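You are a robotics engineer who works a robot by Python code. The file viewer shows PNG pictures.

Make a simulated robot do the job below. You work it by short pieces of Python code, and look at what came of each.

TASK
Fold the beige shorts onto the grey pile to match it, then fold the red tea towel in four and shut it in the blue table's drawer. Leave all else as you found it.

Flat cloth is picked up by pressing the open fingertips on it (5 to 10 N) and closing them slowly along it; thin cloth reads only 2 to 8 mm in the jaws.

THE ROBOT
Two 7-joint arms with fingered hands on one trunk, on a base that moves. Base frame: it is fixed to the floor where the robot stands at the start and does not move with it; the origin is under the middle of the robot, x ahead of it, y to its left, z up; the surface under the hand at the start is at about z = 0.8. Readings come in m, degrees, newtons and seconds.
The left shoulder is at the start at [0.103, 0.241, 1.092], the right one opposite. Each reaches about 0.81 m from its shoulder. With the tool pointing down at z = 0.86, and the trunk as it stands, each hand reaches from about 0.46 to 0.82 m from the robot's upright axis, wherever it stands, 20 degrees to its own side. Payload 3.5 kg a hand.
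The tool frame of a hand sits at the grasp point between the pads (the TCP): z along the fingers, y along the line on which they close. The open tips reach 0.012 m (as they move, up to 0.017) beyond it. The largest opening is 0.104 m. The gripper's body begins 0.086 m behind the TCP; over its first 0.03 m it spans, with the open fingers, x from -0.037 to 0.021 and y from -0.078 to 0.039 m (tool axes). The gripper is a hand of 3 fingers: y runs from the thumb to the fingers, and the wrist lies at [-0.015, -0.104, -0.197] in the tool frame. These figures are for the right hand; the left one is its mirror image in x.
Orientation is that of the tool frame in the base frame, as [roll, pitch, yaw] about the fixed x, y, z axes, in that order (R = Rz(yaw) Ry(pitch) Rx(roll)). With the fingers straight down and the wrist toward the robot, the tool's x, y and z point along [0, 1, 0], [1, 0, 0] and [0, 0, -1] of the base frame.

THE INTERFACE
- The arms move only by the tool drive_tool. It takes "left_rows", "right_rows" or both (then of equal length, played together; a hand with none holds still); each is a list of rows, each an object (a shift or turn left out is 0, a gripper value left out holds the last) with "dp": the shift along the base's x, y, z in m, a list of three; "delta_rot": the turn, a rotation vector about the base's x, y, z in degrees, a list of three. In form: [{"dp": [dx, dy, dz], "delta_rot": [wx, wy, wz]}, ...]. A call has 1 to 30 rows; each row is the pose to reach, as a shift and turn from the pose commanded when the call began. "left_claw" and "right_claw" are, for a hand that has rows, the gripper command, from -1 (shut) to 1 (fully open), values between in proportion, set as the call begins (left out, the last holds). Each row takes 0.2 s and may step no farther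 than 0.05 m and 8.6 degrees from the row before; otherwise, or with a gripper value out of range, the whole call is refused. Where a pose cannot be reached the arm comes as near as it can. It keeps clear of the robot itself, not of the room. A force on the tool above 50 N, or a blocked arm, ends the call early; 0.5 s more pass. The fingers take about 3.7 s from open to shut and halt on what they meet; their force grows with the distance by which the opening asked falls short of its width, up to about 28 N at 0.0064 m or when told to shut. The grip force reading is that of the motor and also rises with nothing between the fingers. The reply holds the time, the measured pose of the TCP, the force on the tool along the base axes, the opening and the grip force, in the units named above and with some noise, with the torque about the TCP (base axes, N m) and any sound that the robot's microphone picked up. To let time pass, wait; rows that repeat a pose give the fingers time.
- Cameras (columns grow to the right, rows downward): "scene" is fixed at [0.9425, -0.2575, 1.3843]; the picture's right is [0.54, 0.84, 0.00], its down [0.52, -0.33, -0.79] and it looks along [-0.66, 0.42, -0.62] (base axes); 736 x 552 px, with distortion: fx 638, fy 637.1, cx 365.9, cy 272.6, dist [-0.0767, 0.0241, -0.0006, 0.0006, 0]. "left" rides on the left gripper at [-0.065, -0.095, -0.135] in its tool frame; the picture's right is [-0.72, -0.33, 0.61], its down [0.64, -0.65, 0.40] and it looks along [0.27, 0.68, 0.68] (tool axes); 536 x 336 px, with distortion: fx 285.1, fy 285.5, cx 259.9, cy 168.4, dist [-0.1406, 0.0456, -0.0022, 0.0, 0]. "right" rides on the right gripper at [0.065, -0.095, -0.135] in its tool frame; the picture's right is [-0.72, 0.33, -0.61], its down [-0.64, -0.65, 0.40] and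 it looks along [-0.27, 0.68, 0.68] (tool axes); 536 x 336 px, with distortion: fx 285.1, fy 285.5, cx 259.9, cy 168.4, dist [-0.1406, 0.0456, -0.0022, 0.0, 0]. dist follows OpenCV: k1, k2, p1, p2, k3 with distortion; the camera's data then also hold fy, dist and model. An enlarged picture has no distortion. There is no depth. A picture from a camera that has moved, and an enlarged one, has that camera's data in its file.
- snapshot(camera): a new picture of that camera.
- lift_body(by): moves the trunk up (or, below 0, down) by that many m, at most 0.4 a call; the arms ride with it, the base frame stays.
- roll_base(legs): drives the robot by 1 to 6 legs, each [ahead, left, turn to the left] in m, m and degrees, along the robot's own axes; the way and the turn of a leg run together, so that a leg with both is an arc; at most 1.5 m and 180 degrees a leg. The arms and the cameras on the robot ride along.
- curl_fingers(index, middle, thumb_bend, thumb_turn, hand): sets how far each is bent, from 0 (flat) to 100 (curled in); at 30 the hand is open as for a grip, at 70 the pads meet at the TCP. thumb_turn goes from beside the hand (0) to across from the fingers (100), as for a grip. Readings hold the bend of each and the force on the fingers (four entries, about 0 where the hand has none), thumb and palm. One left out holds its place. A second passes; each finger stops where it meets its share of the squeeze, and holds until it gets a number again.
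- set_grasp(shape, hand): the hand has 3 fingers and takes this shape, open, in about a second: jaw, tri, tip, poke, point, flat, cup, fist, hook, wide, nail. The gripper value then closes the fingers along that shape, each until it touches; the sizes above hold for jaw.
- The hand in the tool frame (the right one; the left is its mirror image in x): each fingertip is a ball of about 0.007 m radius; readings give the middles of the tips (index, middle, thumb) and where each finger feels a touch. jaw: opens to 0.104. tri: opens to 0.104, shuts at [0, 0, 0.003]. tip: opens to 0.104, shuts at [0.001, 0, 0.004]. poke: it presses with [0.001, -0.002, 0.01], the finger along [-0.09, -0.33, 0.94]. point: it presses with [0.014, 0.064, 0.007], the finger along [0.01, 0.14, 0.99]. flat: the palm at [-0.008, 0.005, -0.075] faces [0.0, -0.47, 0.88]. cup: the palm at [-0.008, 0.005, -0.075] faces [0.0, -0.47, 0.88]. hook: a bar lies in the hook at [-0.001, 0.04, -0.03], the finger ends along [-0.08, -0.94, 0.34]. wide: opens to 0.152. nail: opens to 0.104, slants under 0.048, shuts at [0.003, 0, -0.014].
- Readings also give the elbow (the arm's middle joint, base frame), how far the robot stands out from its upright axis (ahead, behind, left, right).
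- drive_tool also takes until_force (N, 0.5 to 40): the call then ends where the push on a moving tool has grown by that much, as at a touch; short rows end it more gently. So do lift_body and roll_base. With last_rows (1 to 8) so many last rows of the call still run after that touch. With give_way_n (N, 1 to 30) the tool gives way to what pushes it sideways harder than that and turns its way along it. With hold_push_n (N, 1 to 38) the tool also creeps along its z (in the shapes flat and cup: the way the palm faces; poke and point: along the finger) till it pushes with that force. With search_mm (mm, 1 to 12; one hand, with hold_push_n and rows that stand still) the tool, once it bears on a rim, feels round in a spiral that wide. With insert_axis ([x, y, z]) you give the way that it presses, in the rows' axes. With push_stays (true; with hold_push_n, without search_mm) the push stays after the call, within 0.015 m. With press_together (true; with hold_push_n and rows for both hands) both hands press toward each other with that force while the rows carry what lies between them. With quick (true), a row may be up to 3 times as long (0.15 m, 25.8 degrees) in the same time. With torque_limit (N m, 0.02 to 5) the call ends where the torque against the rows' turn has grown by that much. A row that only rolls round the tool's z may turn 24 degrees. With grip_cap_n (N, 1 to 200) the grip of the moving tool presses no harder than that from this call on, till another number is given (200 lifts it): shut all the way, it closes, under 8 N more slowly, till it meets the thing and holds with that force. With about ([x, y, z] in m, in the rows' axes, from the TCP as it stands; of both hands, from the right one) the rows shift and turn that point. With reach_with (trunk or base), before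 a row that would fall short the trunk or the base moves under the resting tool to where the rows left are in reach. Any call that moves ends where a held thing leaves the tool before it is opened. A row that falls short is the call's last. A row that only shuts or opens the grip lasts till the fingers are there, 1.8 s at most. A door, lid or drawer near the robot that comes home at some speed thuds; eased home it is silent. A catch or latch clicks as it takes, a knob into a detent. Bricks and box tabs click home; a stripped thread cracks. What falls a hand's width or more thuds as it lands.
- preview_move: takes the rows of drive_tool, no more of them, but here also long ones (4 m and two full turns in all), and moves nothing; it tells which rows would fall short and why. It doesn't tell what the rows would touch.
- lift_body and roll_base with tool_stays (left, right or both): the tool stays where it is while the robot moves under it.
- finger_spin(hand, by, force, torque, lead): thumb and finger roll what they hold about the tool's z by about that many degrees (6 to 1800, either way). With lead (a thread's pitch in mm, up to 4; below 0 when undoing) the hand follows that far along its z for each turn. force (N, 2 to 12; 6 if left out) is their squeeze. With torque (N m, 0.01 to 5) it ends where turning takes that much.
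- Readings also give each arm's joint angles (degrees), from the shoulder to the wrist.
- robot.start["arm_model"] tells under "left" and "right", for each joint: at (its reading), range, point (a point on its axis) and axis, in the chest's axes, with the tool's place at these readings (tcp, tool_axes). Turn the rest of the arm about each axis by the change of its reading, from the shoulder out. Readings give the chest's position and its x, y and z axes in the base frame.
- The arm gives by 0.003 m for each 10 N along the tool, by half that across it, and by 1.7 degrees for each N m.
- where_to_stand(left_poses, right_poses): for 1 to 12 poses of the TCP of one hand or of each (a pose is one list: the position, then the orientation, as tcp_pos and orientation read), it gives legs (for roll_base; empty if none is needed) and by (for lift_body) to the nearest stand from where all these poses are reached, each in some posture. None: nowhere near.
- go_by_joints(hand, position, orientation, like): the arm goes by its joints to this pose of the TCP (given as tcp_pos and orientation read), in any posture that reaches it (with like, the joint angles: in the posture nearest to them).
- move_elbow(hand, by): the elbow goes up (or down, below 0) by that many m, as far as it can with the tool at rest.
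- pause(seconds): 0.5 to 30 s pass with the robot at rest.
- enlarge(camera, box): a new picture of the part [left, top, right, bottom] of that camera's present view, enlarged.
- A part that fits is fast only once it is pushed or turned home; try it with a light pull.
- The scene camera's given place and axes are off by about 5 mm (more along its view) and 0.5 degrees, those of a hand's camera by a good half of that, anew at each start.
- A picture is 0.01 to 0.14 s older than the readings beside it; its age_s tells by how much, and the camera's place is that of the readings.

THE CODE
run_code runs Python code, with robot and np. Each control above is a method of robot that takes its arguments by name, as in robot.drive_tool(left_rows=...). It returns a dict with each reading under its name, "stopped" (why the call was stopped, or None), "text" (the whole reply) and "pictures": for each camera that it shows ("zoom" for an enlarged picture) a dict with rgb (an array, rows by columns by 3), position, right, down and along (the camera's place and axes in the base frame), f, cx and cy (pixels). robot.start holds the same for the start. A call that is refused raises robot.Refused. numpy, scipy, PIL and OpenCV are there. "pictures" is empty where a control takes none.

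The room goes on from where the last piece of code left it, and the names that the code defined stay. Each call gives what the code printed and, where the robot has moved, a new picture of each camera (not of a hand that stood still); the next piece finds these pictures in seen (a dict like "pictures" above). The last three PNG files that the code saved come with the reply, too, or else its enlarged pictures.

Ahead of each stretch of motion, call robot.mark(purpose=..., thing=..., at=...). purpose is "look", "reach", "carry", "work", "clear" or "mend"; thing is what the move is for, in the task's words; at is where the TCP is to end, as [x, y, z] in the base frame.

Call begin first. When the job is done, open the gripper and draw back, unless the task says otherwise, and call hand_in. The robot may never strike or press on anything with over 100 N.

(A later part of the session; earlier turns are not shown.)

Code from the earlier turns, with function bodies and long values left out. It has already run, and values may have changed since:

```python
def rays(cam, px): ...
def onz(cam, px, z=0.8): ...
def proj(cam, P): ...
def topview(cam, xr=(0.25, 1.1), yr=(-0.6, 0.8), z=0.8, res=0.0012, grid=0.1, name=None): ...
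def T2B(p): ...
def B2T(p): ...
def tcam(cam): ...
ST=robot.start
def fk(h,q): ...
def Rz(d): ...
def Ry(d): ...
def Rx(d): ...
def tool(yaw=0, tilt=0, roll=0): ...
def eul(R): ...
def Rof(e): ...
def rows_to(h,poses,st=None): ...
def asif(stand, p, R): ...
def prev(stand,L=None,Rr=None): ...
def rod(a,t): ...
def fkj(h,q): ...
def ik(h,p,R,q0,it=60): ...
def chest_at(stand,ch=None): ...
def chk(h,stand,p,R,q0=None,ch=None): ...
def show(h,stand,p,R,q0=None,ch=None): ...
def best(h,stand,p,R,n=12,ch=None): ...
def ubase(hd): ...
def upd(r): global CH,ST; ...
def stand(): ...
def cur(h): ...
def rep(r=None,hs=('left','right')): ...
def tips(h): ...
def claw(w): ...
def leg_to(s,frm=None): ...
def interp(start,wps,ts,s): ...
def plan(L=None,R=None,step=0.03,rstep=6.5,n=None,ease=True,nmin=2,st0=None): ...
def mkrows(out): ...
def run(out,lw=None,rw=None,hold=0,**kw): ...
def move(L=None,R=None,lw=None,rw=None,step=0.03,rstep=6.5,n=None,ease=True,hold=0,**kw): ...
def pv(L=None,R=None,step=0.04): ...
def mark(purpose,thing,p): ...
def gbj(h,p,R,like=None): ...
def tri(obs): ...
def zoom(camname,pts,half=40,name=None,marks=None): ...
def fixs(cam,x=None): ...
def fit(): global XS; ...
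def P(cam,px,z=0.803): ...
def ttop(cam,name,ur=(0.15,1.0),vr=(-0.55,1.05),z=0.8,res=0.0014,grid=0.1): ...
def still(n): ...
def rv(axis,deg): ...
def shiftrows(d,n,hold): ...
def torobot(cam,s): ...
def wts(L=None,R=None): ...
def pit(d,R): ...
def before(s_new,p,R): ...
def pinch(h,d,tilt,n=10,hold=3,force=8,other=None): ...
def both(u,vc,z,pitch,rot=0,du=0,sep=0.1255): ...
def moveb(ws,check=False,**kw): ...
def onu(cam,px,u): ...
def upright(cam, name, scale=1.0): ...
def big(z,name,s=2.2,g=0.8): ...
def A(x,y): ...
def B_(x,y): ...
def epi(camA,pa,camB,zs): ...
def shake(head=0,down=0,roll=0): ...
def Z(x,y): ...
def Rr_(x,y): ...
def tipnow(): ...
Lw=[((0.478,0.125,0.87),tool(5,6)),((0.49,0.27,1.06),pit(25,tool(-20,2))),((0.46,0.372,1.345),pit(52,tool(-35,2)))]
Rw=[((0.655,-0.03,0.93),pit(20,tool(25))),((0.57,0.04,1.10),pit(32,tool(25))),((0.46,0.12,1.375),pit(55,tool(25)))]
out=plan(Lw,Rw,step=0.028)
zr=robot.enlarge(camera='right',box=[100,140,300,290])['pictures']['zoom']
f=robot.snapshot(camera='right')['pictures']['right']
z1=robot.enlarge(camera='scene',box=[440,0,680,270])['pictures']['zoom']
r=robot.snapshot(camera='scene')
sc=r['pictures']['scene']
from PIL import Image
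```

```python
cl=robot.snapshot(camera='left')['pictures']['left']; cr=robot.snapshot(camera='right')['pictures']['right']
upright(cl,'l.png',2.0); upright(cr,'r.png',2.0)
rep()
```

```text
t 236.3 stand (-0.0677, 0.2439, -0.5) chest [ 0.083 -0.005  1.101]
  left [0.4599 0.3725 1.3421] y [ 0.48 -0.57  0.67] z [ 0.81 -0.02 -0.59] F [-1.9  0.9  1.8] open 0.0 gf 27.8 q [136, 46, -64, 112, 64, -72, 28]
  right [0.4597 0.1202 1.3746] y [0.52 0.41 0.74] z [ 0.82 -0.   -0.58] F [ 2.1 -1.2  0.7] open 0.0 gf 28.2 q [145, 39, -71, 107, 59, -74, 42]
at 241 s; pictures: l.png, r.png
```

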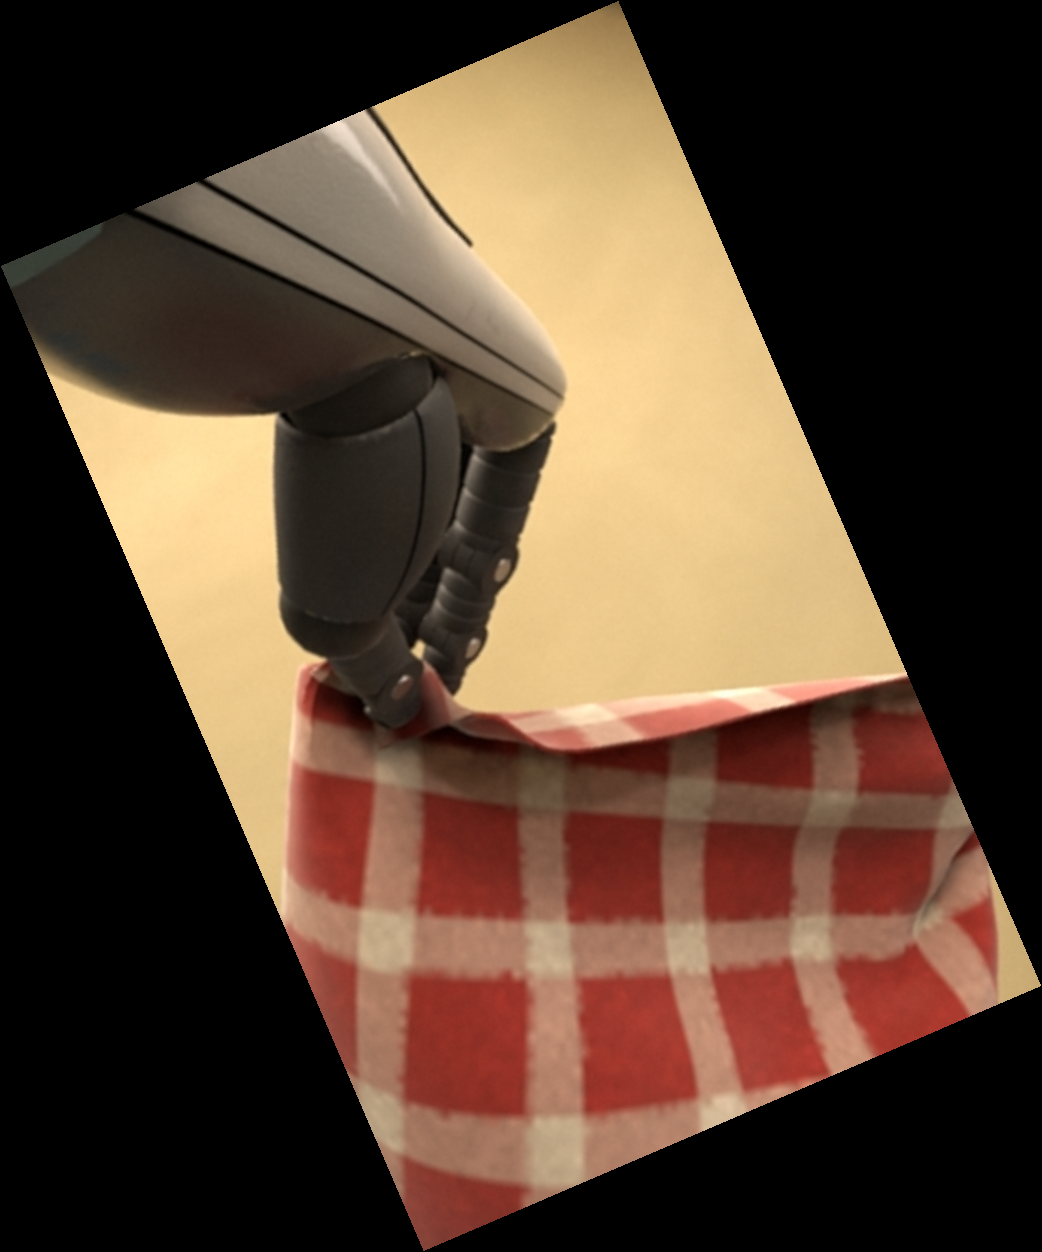

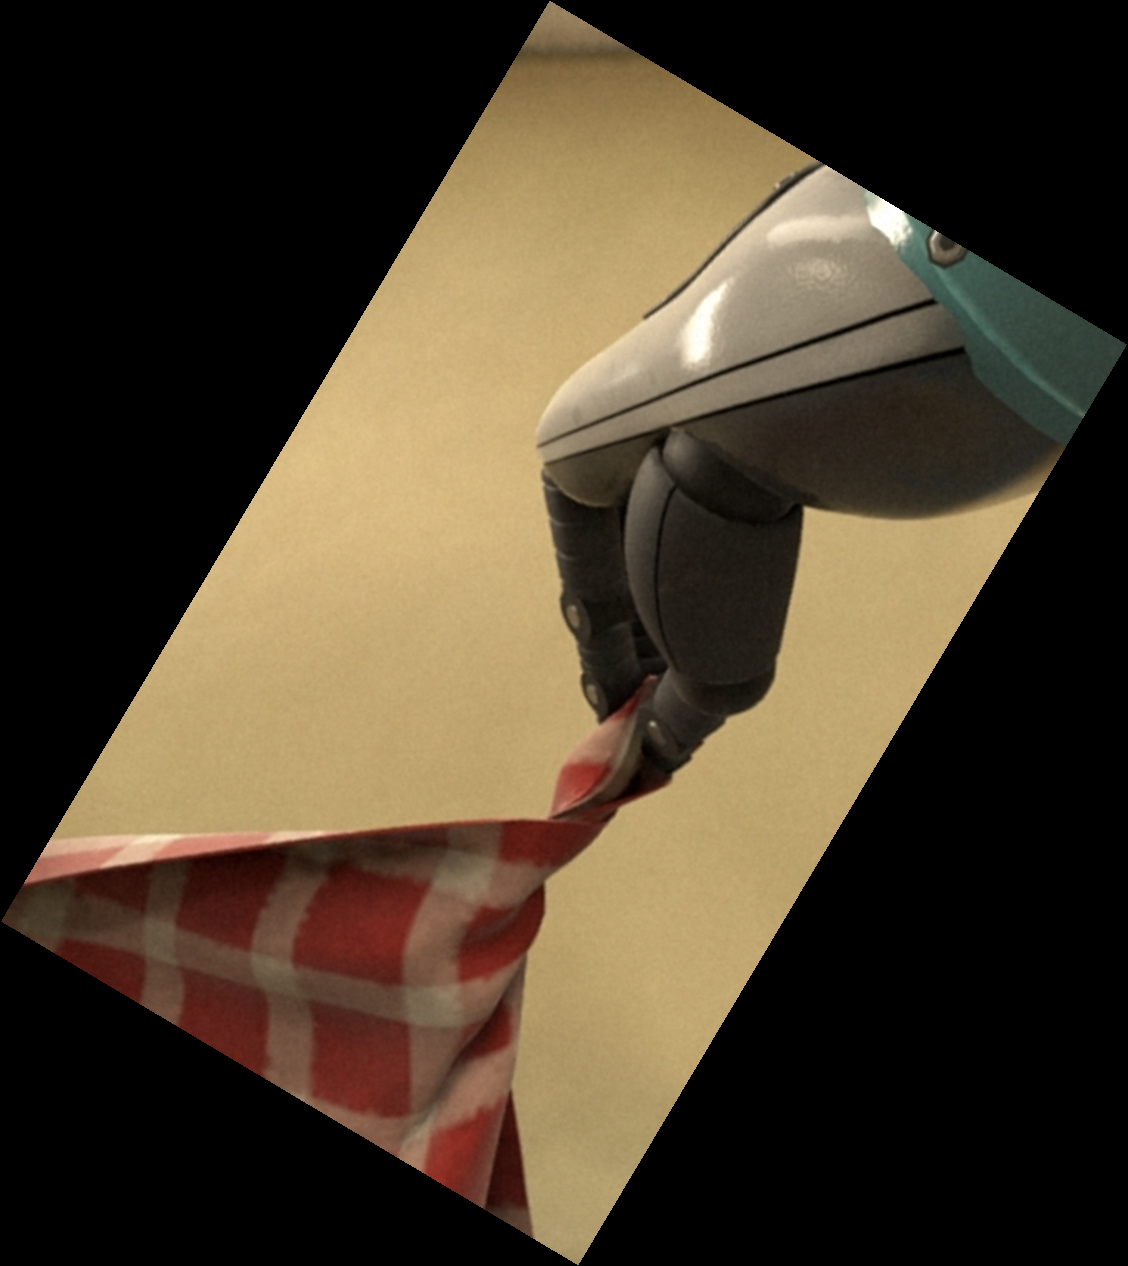

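```python
p,R=cur('right')
z=zoom('right',[p+np.array([0.0,0.02,-0.03])],half=70)
def upg(cam,name,scale=1.0,g=0.7):
    c=dict(cam); c['rgb']=np.clip(255*(cam['rgb']/255.)**g,0,255).astype(np.uint8); upright(c,name,scale)
upg(z,'a.png',2.0); print(z['rgb'].shape)
print(B2T(z['position']),B2T(z['along']))
print(tips('right'))
```

```text
(332, 536, 3)
[0.2855 0.1391 1.3608] [0.9776 0.0408 0.2064]
[[0.4626 0.1262 1.3725]
 [0.4659 0.1118 1.3767]
 [0.4578 0.1144 1.3671]]
at 241 s; pictures: a.png
```

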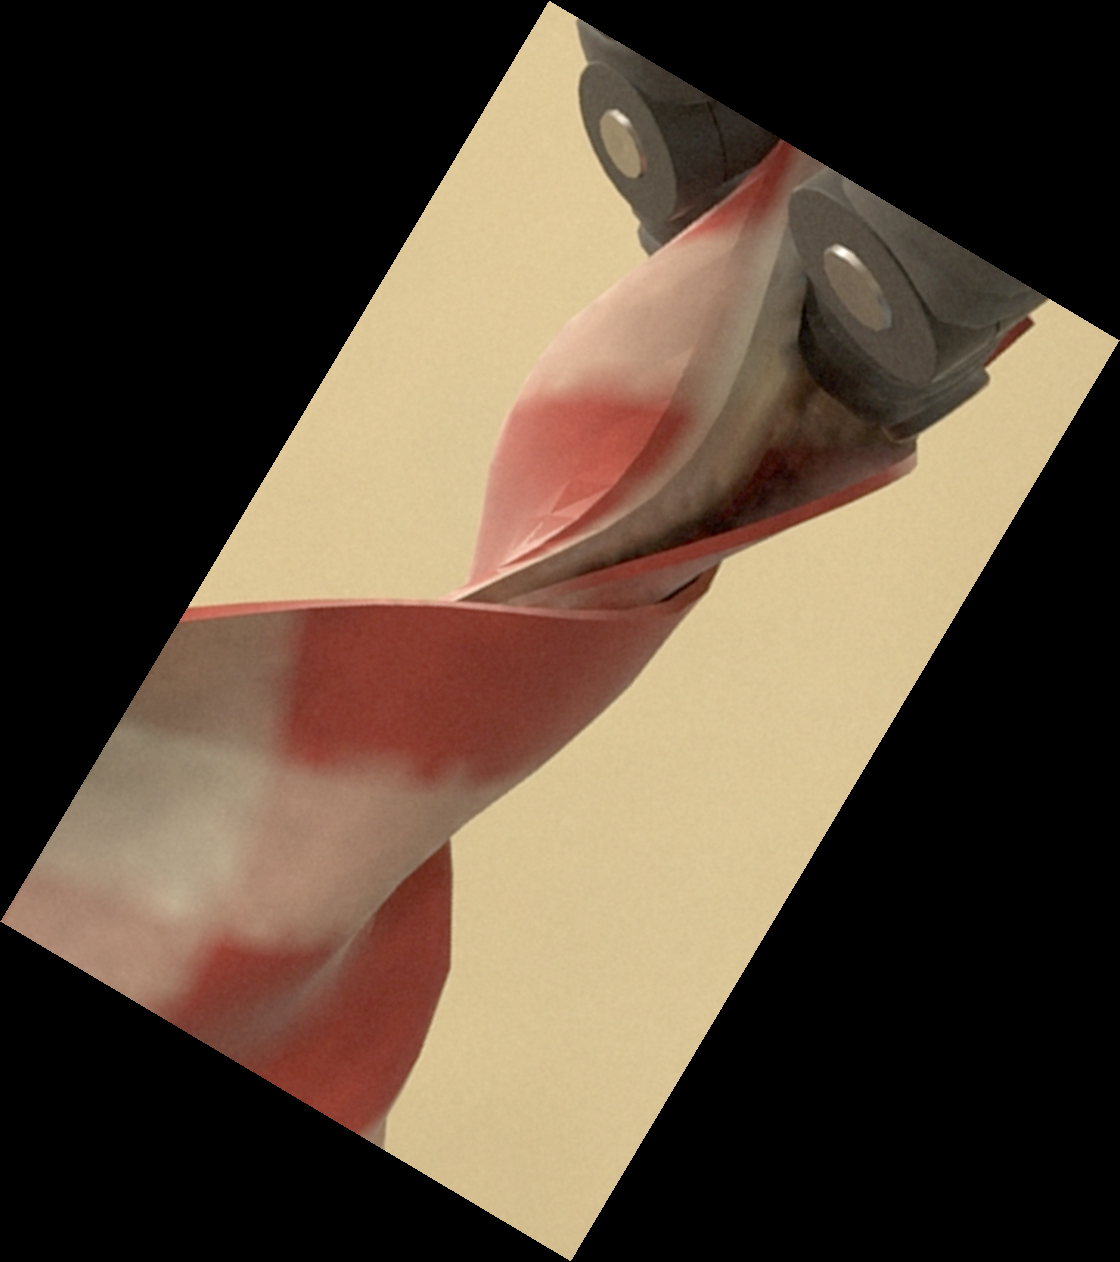

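```python
qL=np.array(ST['left_joint angles']); qR=np.array(ST['right_joint angles'])
seq=[((-0.39,0.244,0),0.135,0.93,20),((0.03,0.244,0),0.555,0.90,20),((0.03,0.244,0),0.76,0.88,25),((0.03,0.244,0),0.60,1.04,30),((-0.2,0.244,0),0.37,0.84,20),((-0.12,0.244,0),0.35,0.83,25)]
for s_,u_,z_,pt in seq:
    qL=show('left',s_,[u_,0.3725,z_],pit(pt,tool(-35,2)),qL)
    qR=show('right',s_,[u_+0.025,0.12,z_+0.01],pit(pt,tool(0)),qR)
scn=robot.snapshot(camera='scene')['pictures']['scene']
for zz in (0.82,0.84,0.86):
    print(zz,np.round(P(scn,np.array([[913,463],[1025,481],[1075,455],[1098,400],[1188,377]])/2.0,zz),3).tolist())
```

```text
l (-0.39, 0.244, 0) [0.14 0.37 0.93] err 0.000 mg 10 [ 90.  56. -78. 134.  38. -63.  48.] elb [-0.1   0.71  1.06] wr [-0.01  0.45  1.08]
r (-0.39, 0.244, 0) [0.16 0.12 0.94] err 0.000 mg 15 [103.  40. -91. 129.  32. -89.  90.] elb [-0.04 -0.17  1.09] wr [-0.01  0.1   1.09]
l (0.03, 0.244, 0) [0.56 0.37 0.9 ] err 0.000 mg 11 [ 81.  55. -74. 133.  32. -62.  46.] elb [0.32 0.71 1.03] wr [0.41 0.45 1.05]
r (0.03, 0.244, 0) [0.58 0.12 0.91] err 0.000 mg 15 [ 94.  40. -88. 129.  25. -89.  88.] elb [ 0.38 -0.17  1.06] wr [0.41 0.1  1.06]
l (0.03, 0.244, 0) [0.76 0.37 0.88] err 0.000 mg 57 [ 83.  34. -72.  81.  43. -38.  18.] elb [0.39 0.62 1.01] wr [0.6  0.45 1.02]
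r (0.03, 0.244, 0) [0.78 0.12 0.89] err 0.000 mg 46 [ 87.  23. -77.  76.  20. -58.  67.] elb [ 0.41 -0.09  1.02] wr [0.61 0.1  1.02]
l (0.03, 0.244, 0) [0.6  0.37 1.04] err 0.000 mg 16 [ 94.  51. -64. 128.  45. -67.  37.] elb [0.34 0.7  1.07] wr [0.43 0.45 1.17]
r (0.03, 0.244, 0) [0.62 0.12 1.05] err 0.000 mg 21 [107.  38. -79. 123.  33. -90.  80.] elb [ 0.39 -0.17  1.12] wr [0.44 0.1  1.17]
l (-0.2, 0.244, 0) [0.37 0.37 0.84] err 0.000 mg 24 [ 69.  50. -70. 120.  26. -54.  39.] elb [0.09 0.69 0.98] wr [0.23 0.45 0.99]
r (-0.2, 0.244, 0) [0.4  0.12 0.85] err 0.000 mg 28 [ 80.  37. -82. 116.  15. -81.  81.] elb [ 0.14 -0.16  1.  ] wr [0.23 0.1  1.  ]
l (-0.12, 0.244, 0) [0.35 0.37 0.83] err 0.000 mg 3 [ 52.  56. -68. 141.   4. -62.  48.] elb [0.11 0.72 0.95] wr [0.19 0.45 0.97]
r (-0.12, 0.244, 0) [0.38 0.12 0.84] err 0.000 mg 7 [ 58.  39. -74. 137.  -7. -95.  77.] elb [ 0.17 -0.17  0.92] wr [0.2  0.1  0.97]
0.82 [[0.396, 0.189, 0.82], [0.476, 0.225, 0.82], [0.489, 0.282, 0.82], [0.464, 0.371, 0.82], [0.507, 0.458, 0.82]]
0.84 [[0.41, 0.164, 0.84], [0.488, 0.198, 0.84], [0.5, 0.254, 0.84], [0.476, 0.339, 0.84], [0.518, 0.423, 0.84]]
0.86 [[0.425, 0.138, 0.86], [0.499, 0.171, 0.86], [0.511, 0.225, 0.86], [0.489, 0.307, 0.86], [0.529, 0.388, 0.86]]
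at 241 s; pictures: none, as the robot has not moved
```

```python
mark('work','red tea towel',[0.15,0.37,0.94])
r=upd(robot.roll_base(legs=[leg_to((-0.41,0.244,0))])); 
print(stand(),cur('left')[0],cur('right')[0])
r=move(L=[([0.13,0.374,1.10],pit(35,tool(-35,2))),([0.17,0.374,0.93],pit(20,tool(-35,2)))],
       R=[([0.135,0.118,1.13],pit(36,tool(12))),([0.185,0.116,0.955],pit(20,tool(0)))],step=0.035)
rep(r)
```

```text
(-0.4057, 0.2396, -0.3) [0.1197 0.3769 1.3423] [0.1214 0.1245 1.3748]
{"left joints allow a turn about the tool's z of": [200.0, -130.0], "right joints allow a turn about the tool's z of": [100.0, -230.0]}
t 247.7 stand (-0.4061, 0.2395, -0.3) chest [0.082 0.001 1.101]
  left [0.171  0.3744 0.9303] y [ 0.76 -0.57  0.32] z [ 0.37 -0.02 -0.93] F [-1.  -0.1  0.9] open 0.0 gf 27.6 q [96, 52, -84, 122, 41, -55, 44]
  right [0.1864 0.116  0.9552] y [0.94 0.   0.34] z [ 0.34  0.   -0.94] F [ 0.7 -0.4  0.1] open 0.0 gf 27.5 q [107, 39, -93, 120, 36, -81, 86]
at 248 s; pictures: scene, right, left
```

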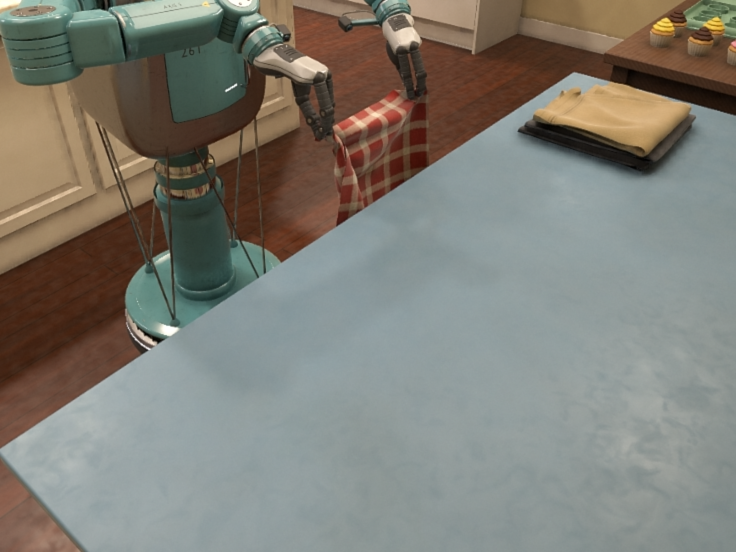

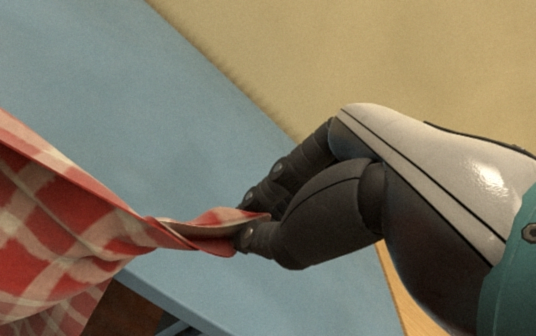

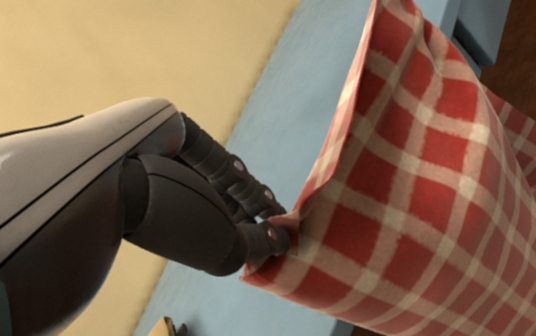

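```python
z=robot.enlarge(camera='scene',box=[280,80,480,230])['pictures']['zoom']; big(z,'a.png',1.8)
upg(seen['left'],'l.png',1.8); upg(seen['right'],'r.png',1.8)
```

```text
at 249 s; pictures: a.png, l.png, r.png
```

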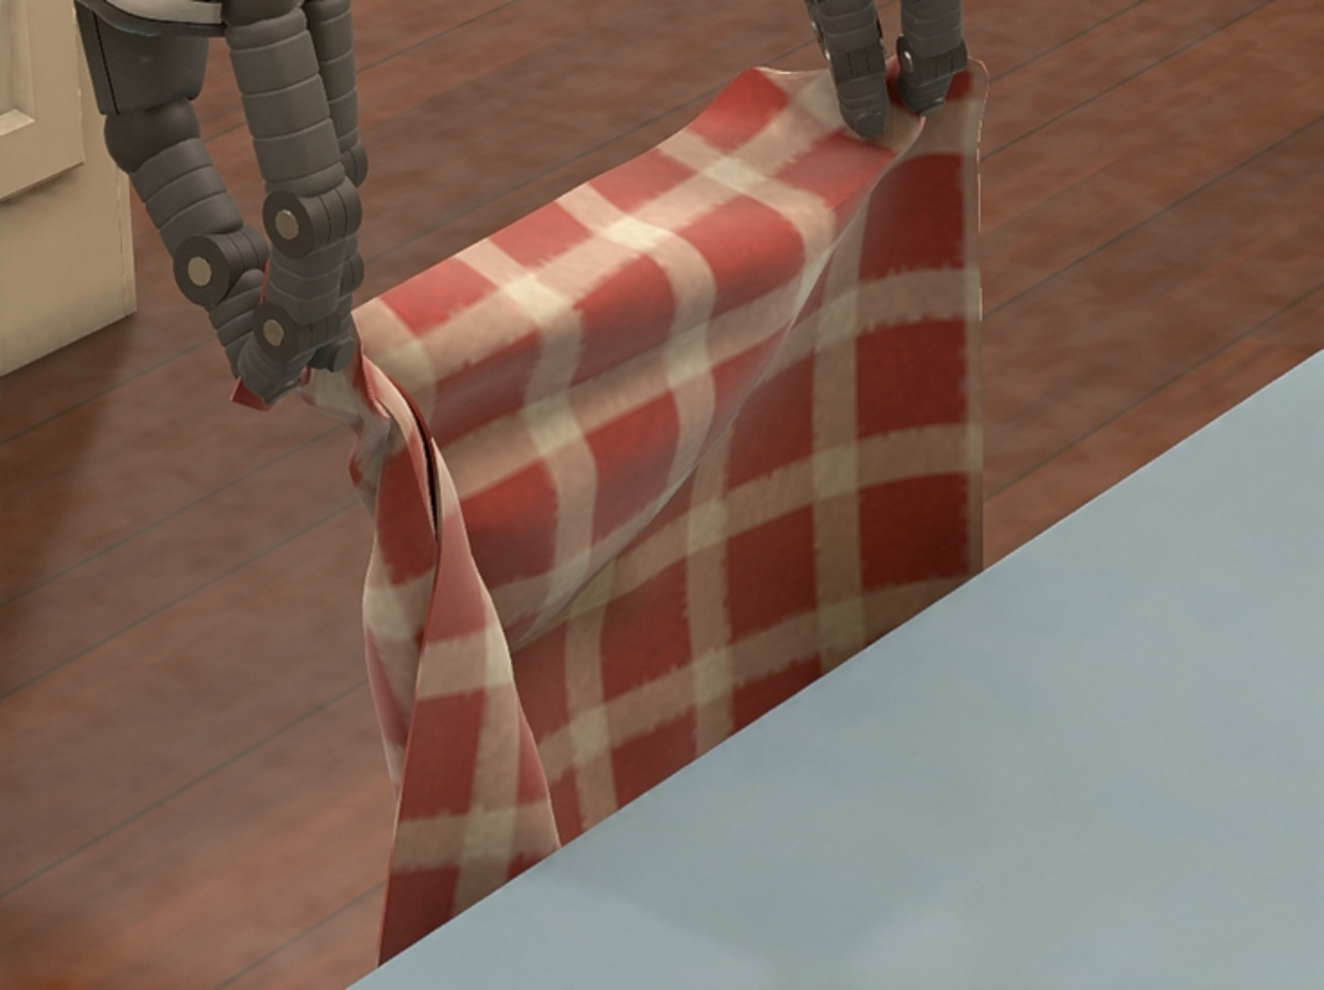

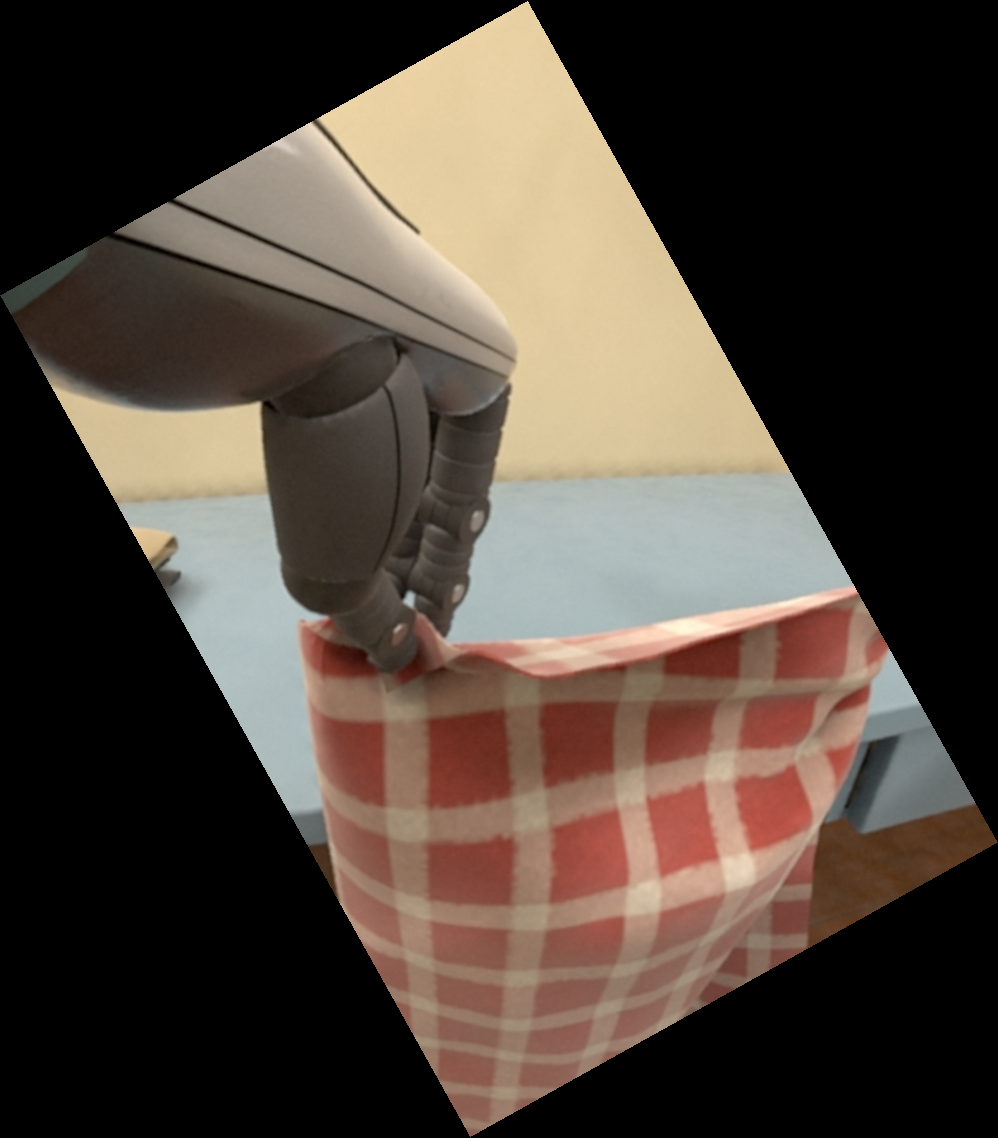

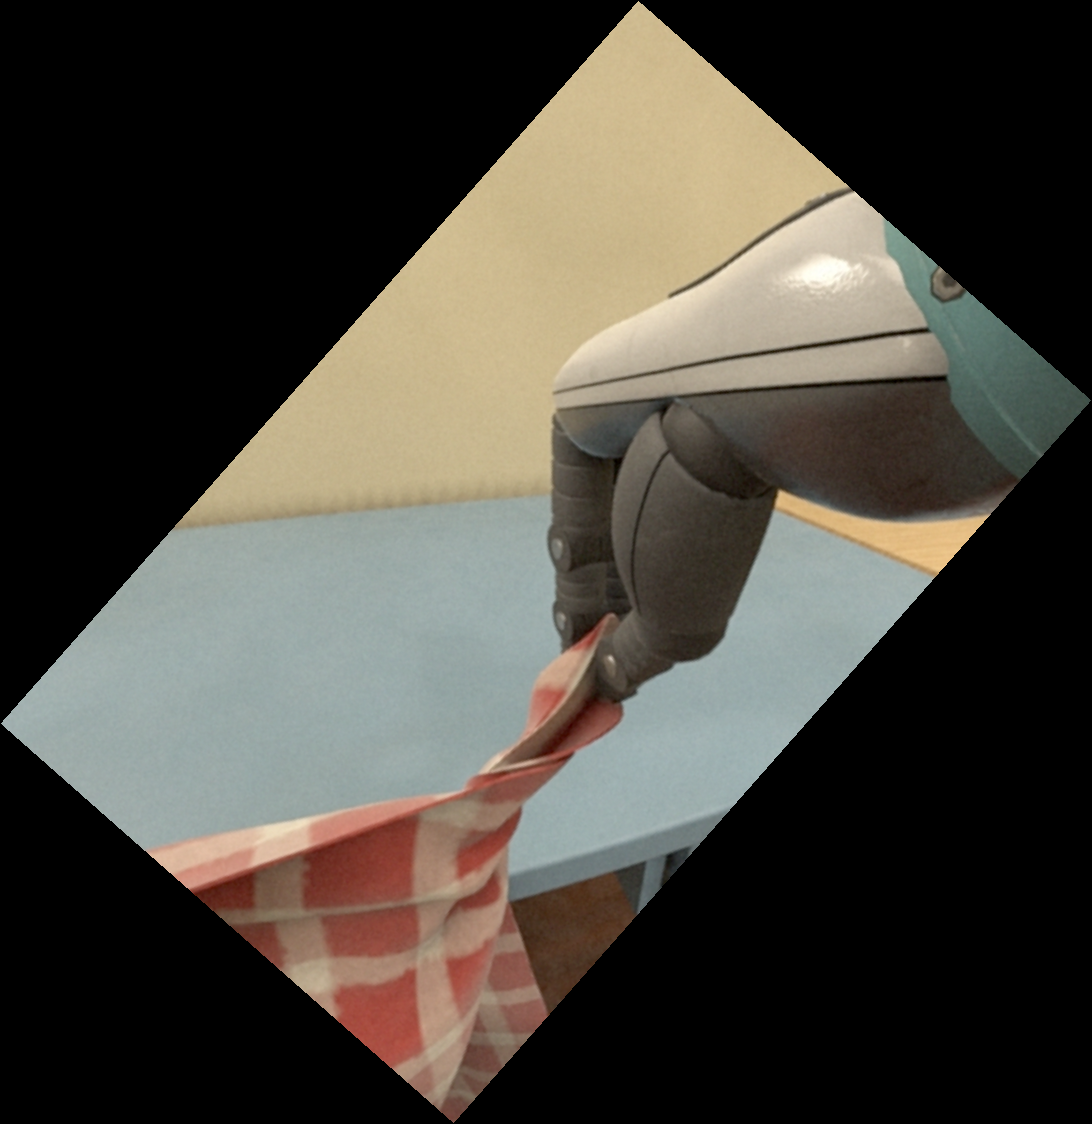

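```python
mark('work','red tea towel',[0.60,0.37,0.875])
r=move(L=[([0.235,0.376,0.875],pit(12,tool(-35,2)))],R=[([0.26,0.108,0.885],pit(10,tool(-15)))],step=0.025)
rep(r)
r=upd(robot.roll_base(legs=[leg_to((-0.04,0.24,0))])); rep(r)
z=robot.enlarge(camera='scene',box=[330,90,650,330])['pictures']['zoom']; big(z,'a.png',1.8)
```

```text
{"left joints allow a turn about the tool's z of": [100.0, -170.0], "right joints allow a turn about the tool's z of": [90.0, -120.0]}
t 250.9 stand (-0.4061, 0.2395, -0.3) chest [0.082 0.001 1.1  ]
  left [0.2351 0.3757 0.8749] y [ 0.79 -0.57  0.2 ] z [ 0.23 -0.02 -0.97] F [-0.3 -0.5  0.5] open 0.0 gf 27.9 q [95, 43, -88, 99, 55, -45, 31]
  right [0.2588 0.1083 0.885 ] y [ 0.95 -0.26  0.17] z [ 0.17 -0.01 -0.99] F [-0.3  0.5  0.3] open 0.0 gf 27.7 q [101, 27, -93, 92, 41, -78, 87]
t 253.6 stand (-0.0376, 0.2411, 0.8) chest [0.081 0.002 1.1  ]
  left [0.5992 0.3876 0.875 ] y [ 0.8  -0.56  0.2 ] z [ 0.23 -0.02 -0.97] F [-0.6 -0.5  0.7] open 0.0 gf 27.9 q [95, 43, -88, 99, 55, -45, 31]
  right [0.6283 0.1203 0.8846] y [ 0.96 -0.24  0.17] z [ 0.17 -0.01 -0.99] F [0.6 0.3 0.2] open 0.0 gf 28.4 q [101, 27, -93, 92, 41, -77, 87]
at 254 s; pictures: scene, right, left, a.png
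```

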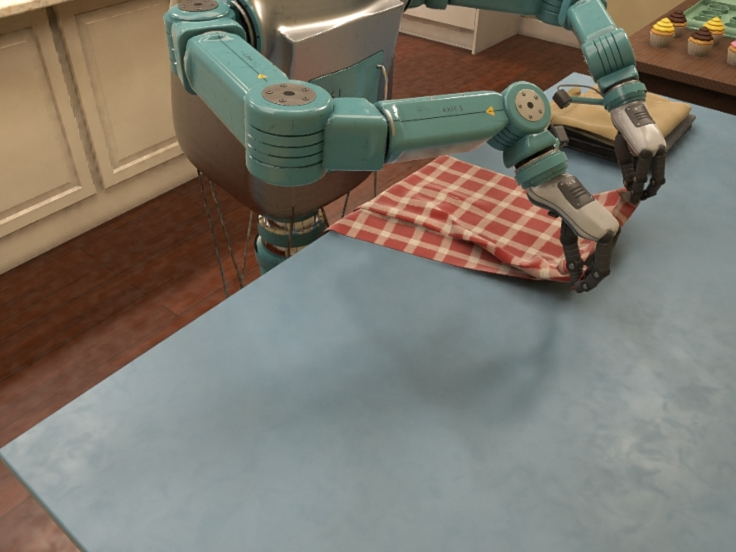

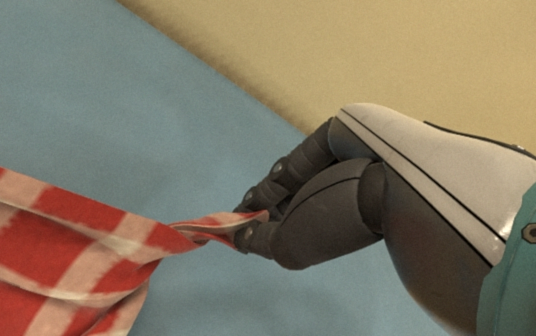

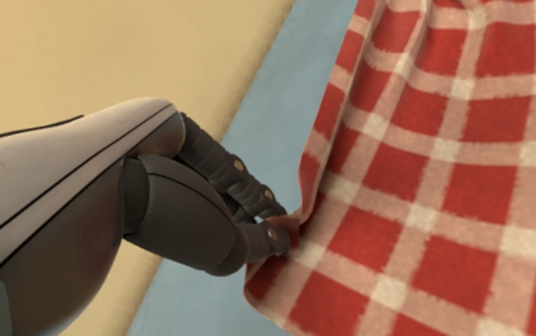

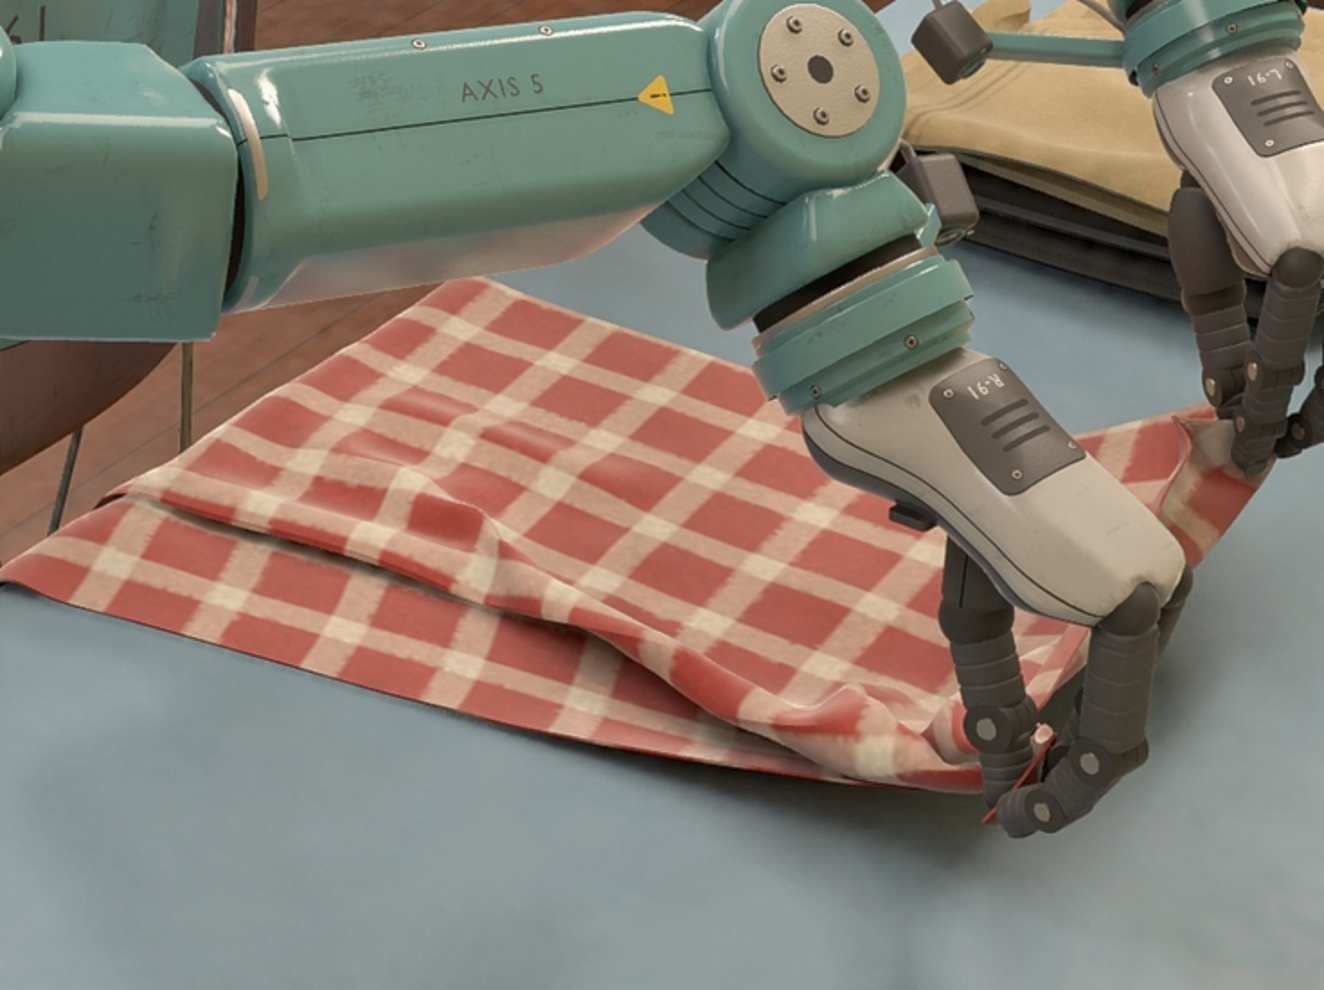

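```python
ttop(seen['scene'],'a.png',ur=(0.15,0.8),vr=(-0.1,0.65),z=0.803,res=0.0007,grid=0.05)
upg(seen['left'],'l.png',1.8); upg(seen['right'],'r.png',1.8)
```

```text
at 254 s; pictures: a.png, l.png, r.png
```

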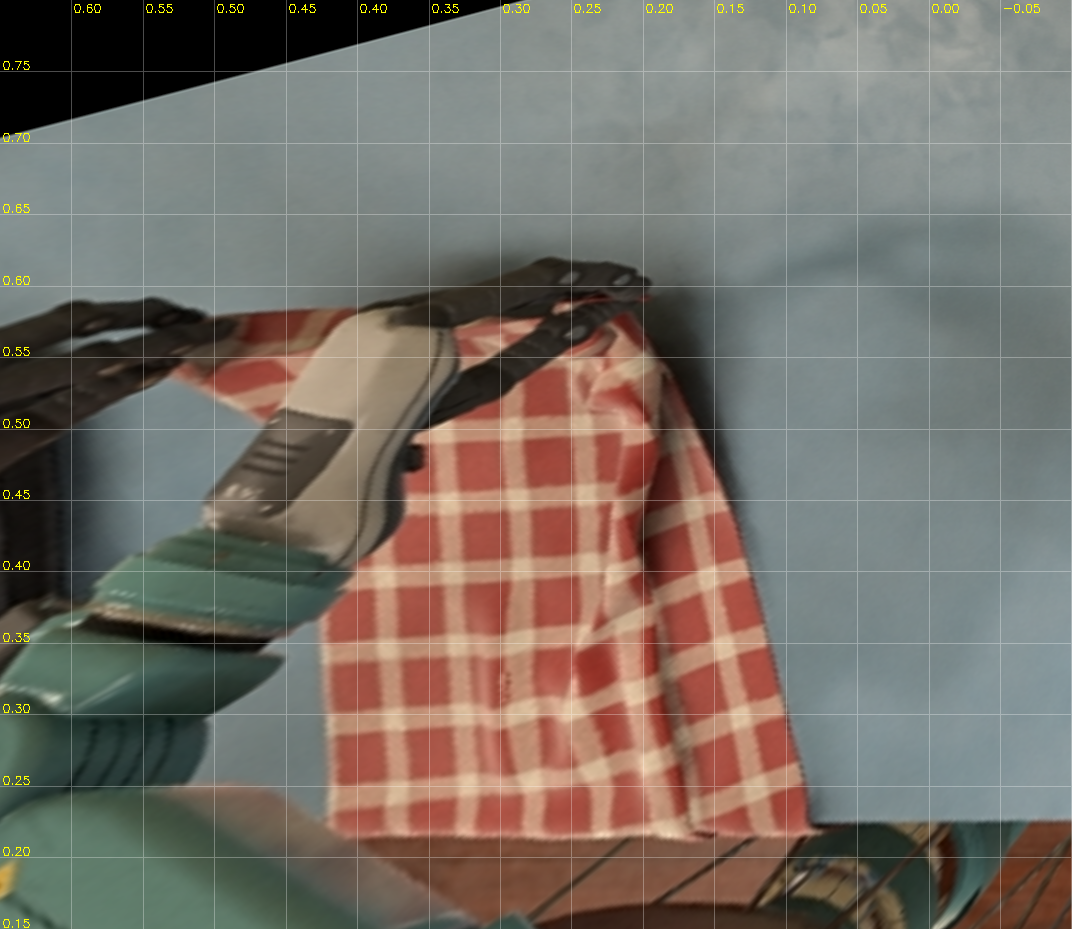

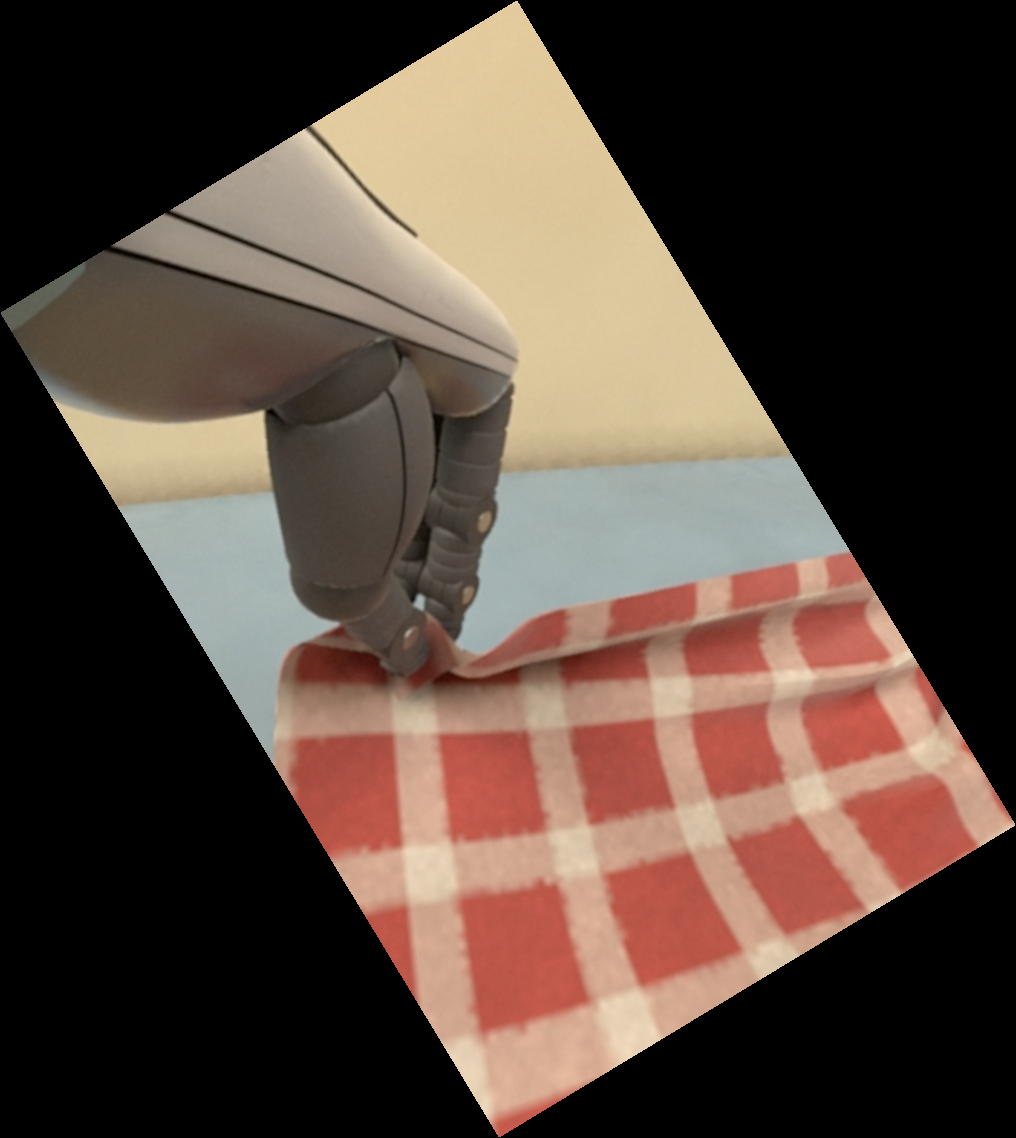

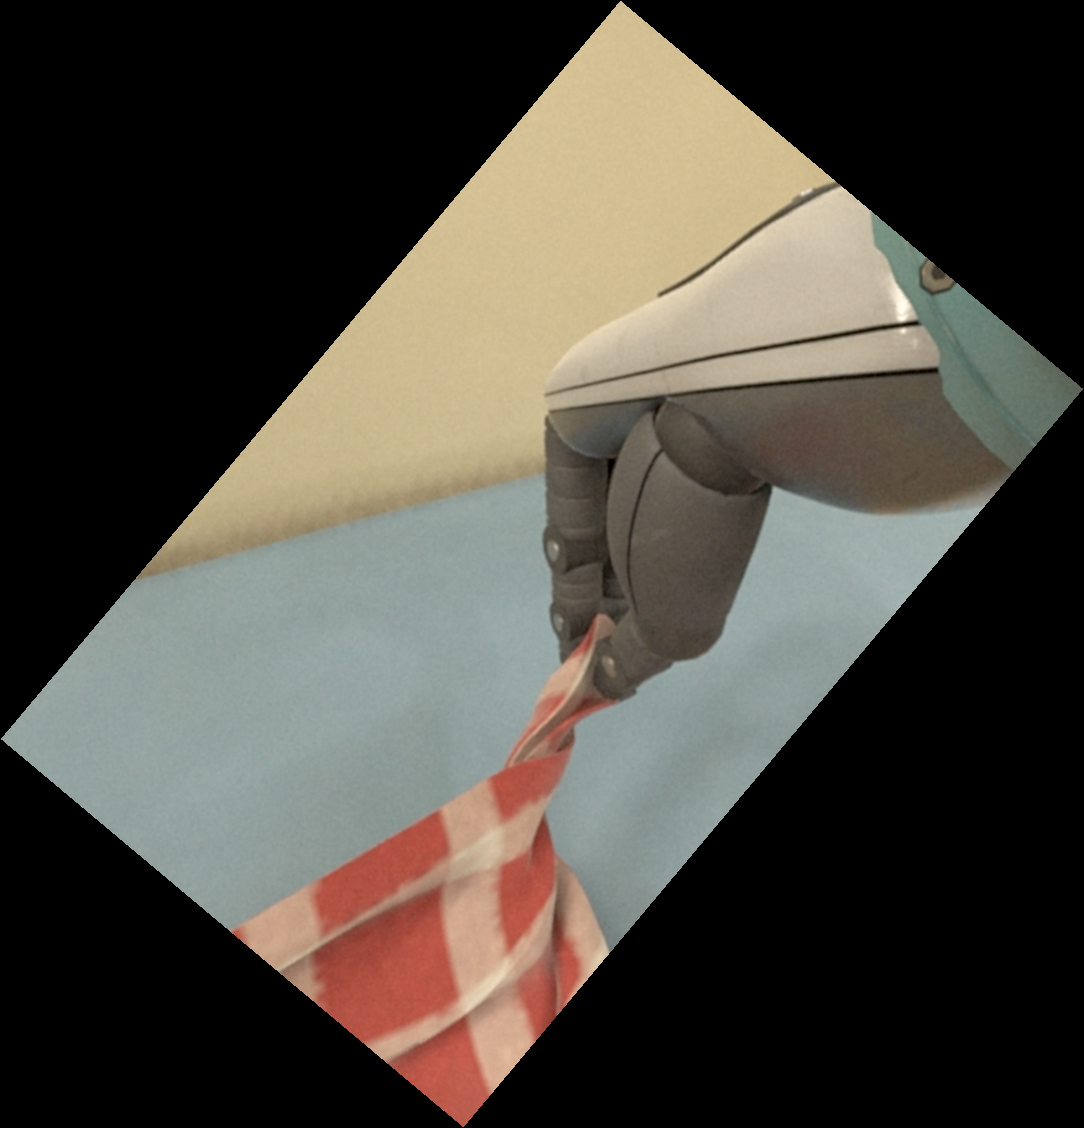

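```python
mark('mend','red tea towel',[0.63,0.09,0.90])
p,R=cur('right')
r=run({'right':[(p,R)]*4+[(p+np.array([0.0,-0.03,0.015])*k/5,R) for k in range(1,6)]},rw=0.07)
rep(r,['right'])
z=robot.enlarge(camera='scene',box=[400,160,640,340])['pictures']['zoom']; big(z,'a.png',1.8)
```

```text
{"right joints allow a turn about the tool's z of": [90.0, -120.0]}
t 257.8 stand (-0.0371, 0.241, 0.8) chest [0.081 0.002 1.1  ]
  right [0.6277 0.0903 0.8991] y [ 0.95 -0.24  0.17] z [ 0.17 -0.   -0.98] F [ 0.9  0.2 -0.2] open 0.071 gf 0.1 q [102, 32, -92, 94, 43, -77, 84]
at 258 s; pictures: scene, right, a.png
```

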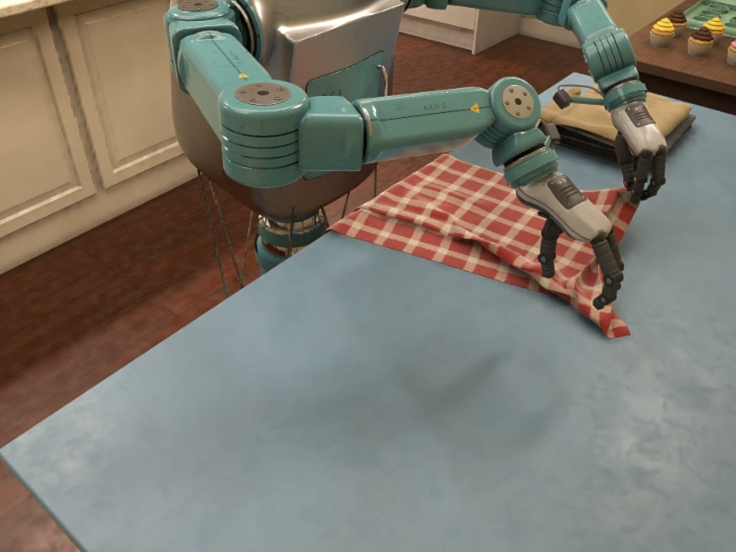

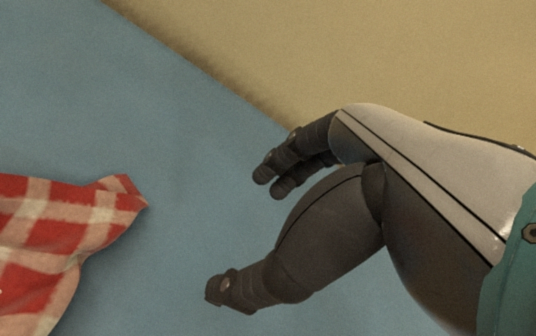

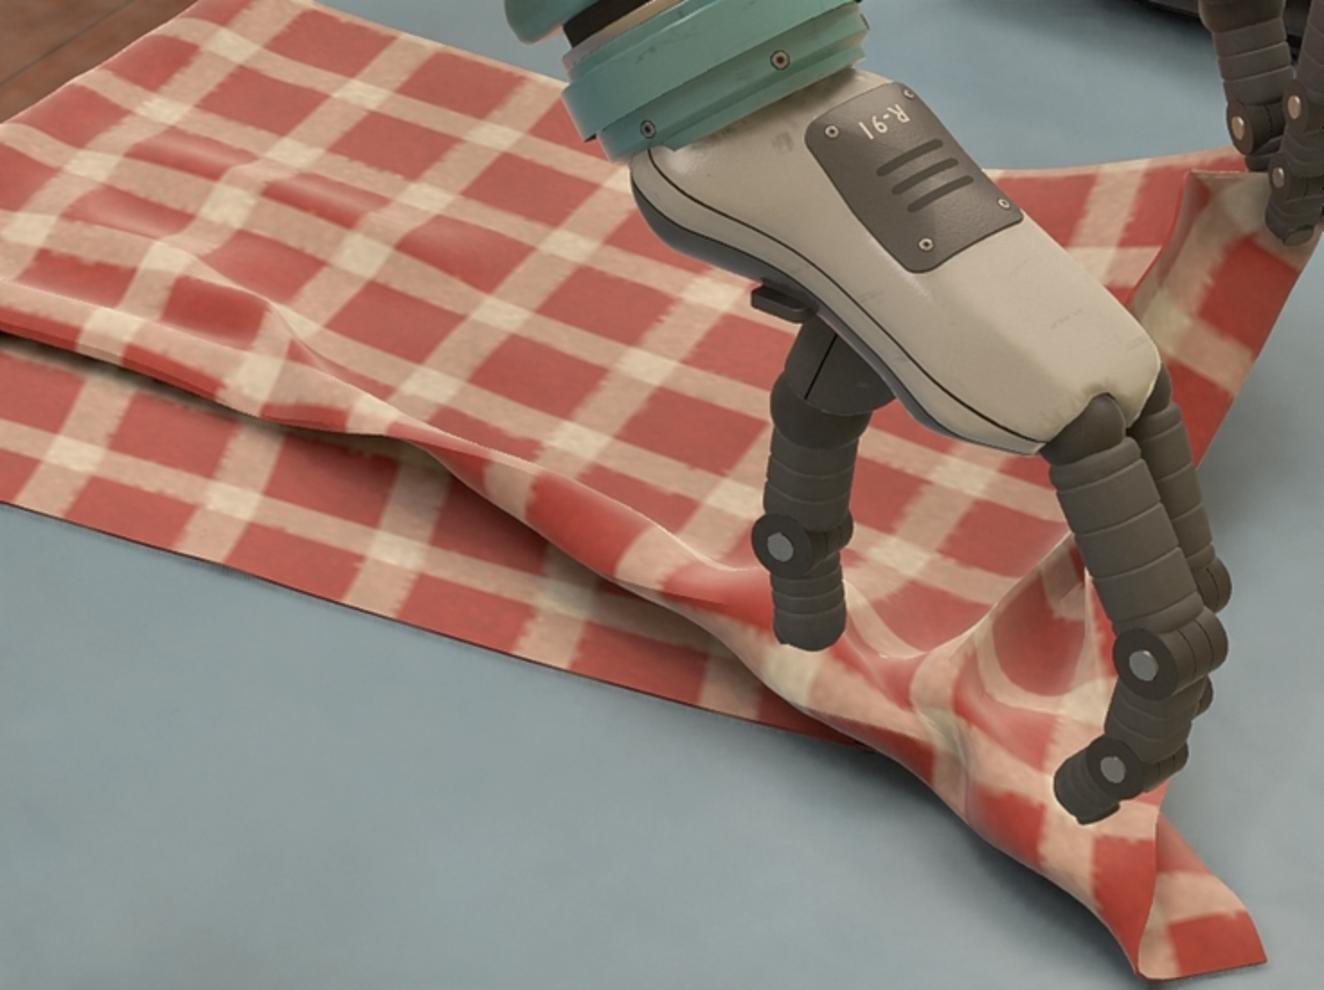

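```python
ttop(seen['scene'],'a.png',ur=(0.42,0.75),vr=(0.0,0.40),z=0.805,res=0.0004,grid=0.05)
zr=robot.enlarge(camera='right',box=[0,150,220,336])['pictures']['zoom']
ttop(zr,'b.png',ur=(0.42,0.75),vr=(0.0,0.40),z=0.805,res=0.0004,grid=0.05)
zs=zoom('scene',[[0.62,0.15,0.805]],half=62); big(zs,'c.png',1.5)
```

```text
at 258 s; pictures: a.png, b.png, c.png
```

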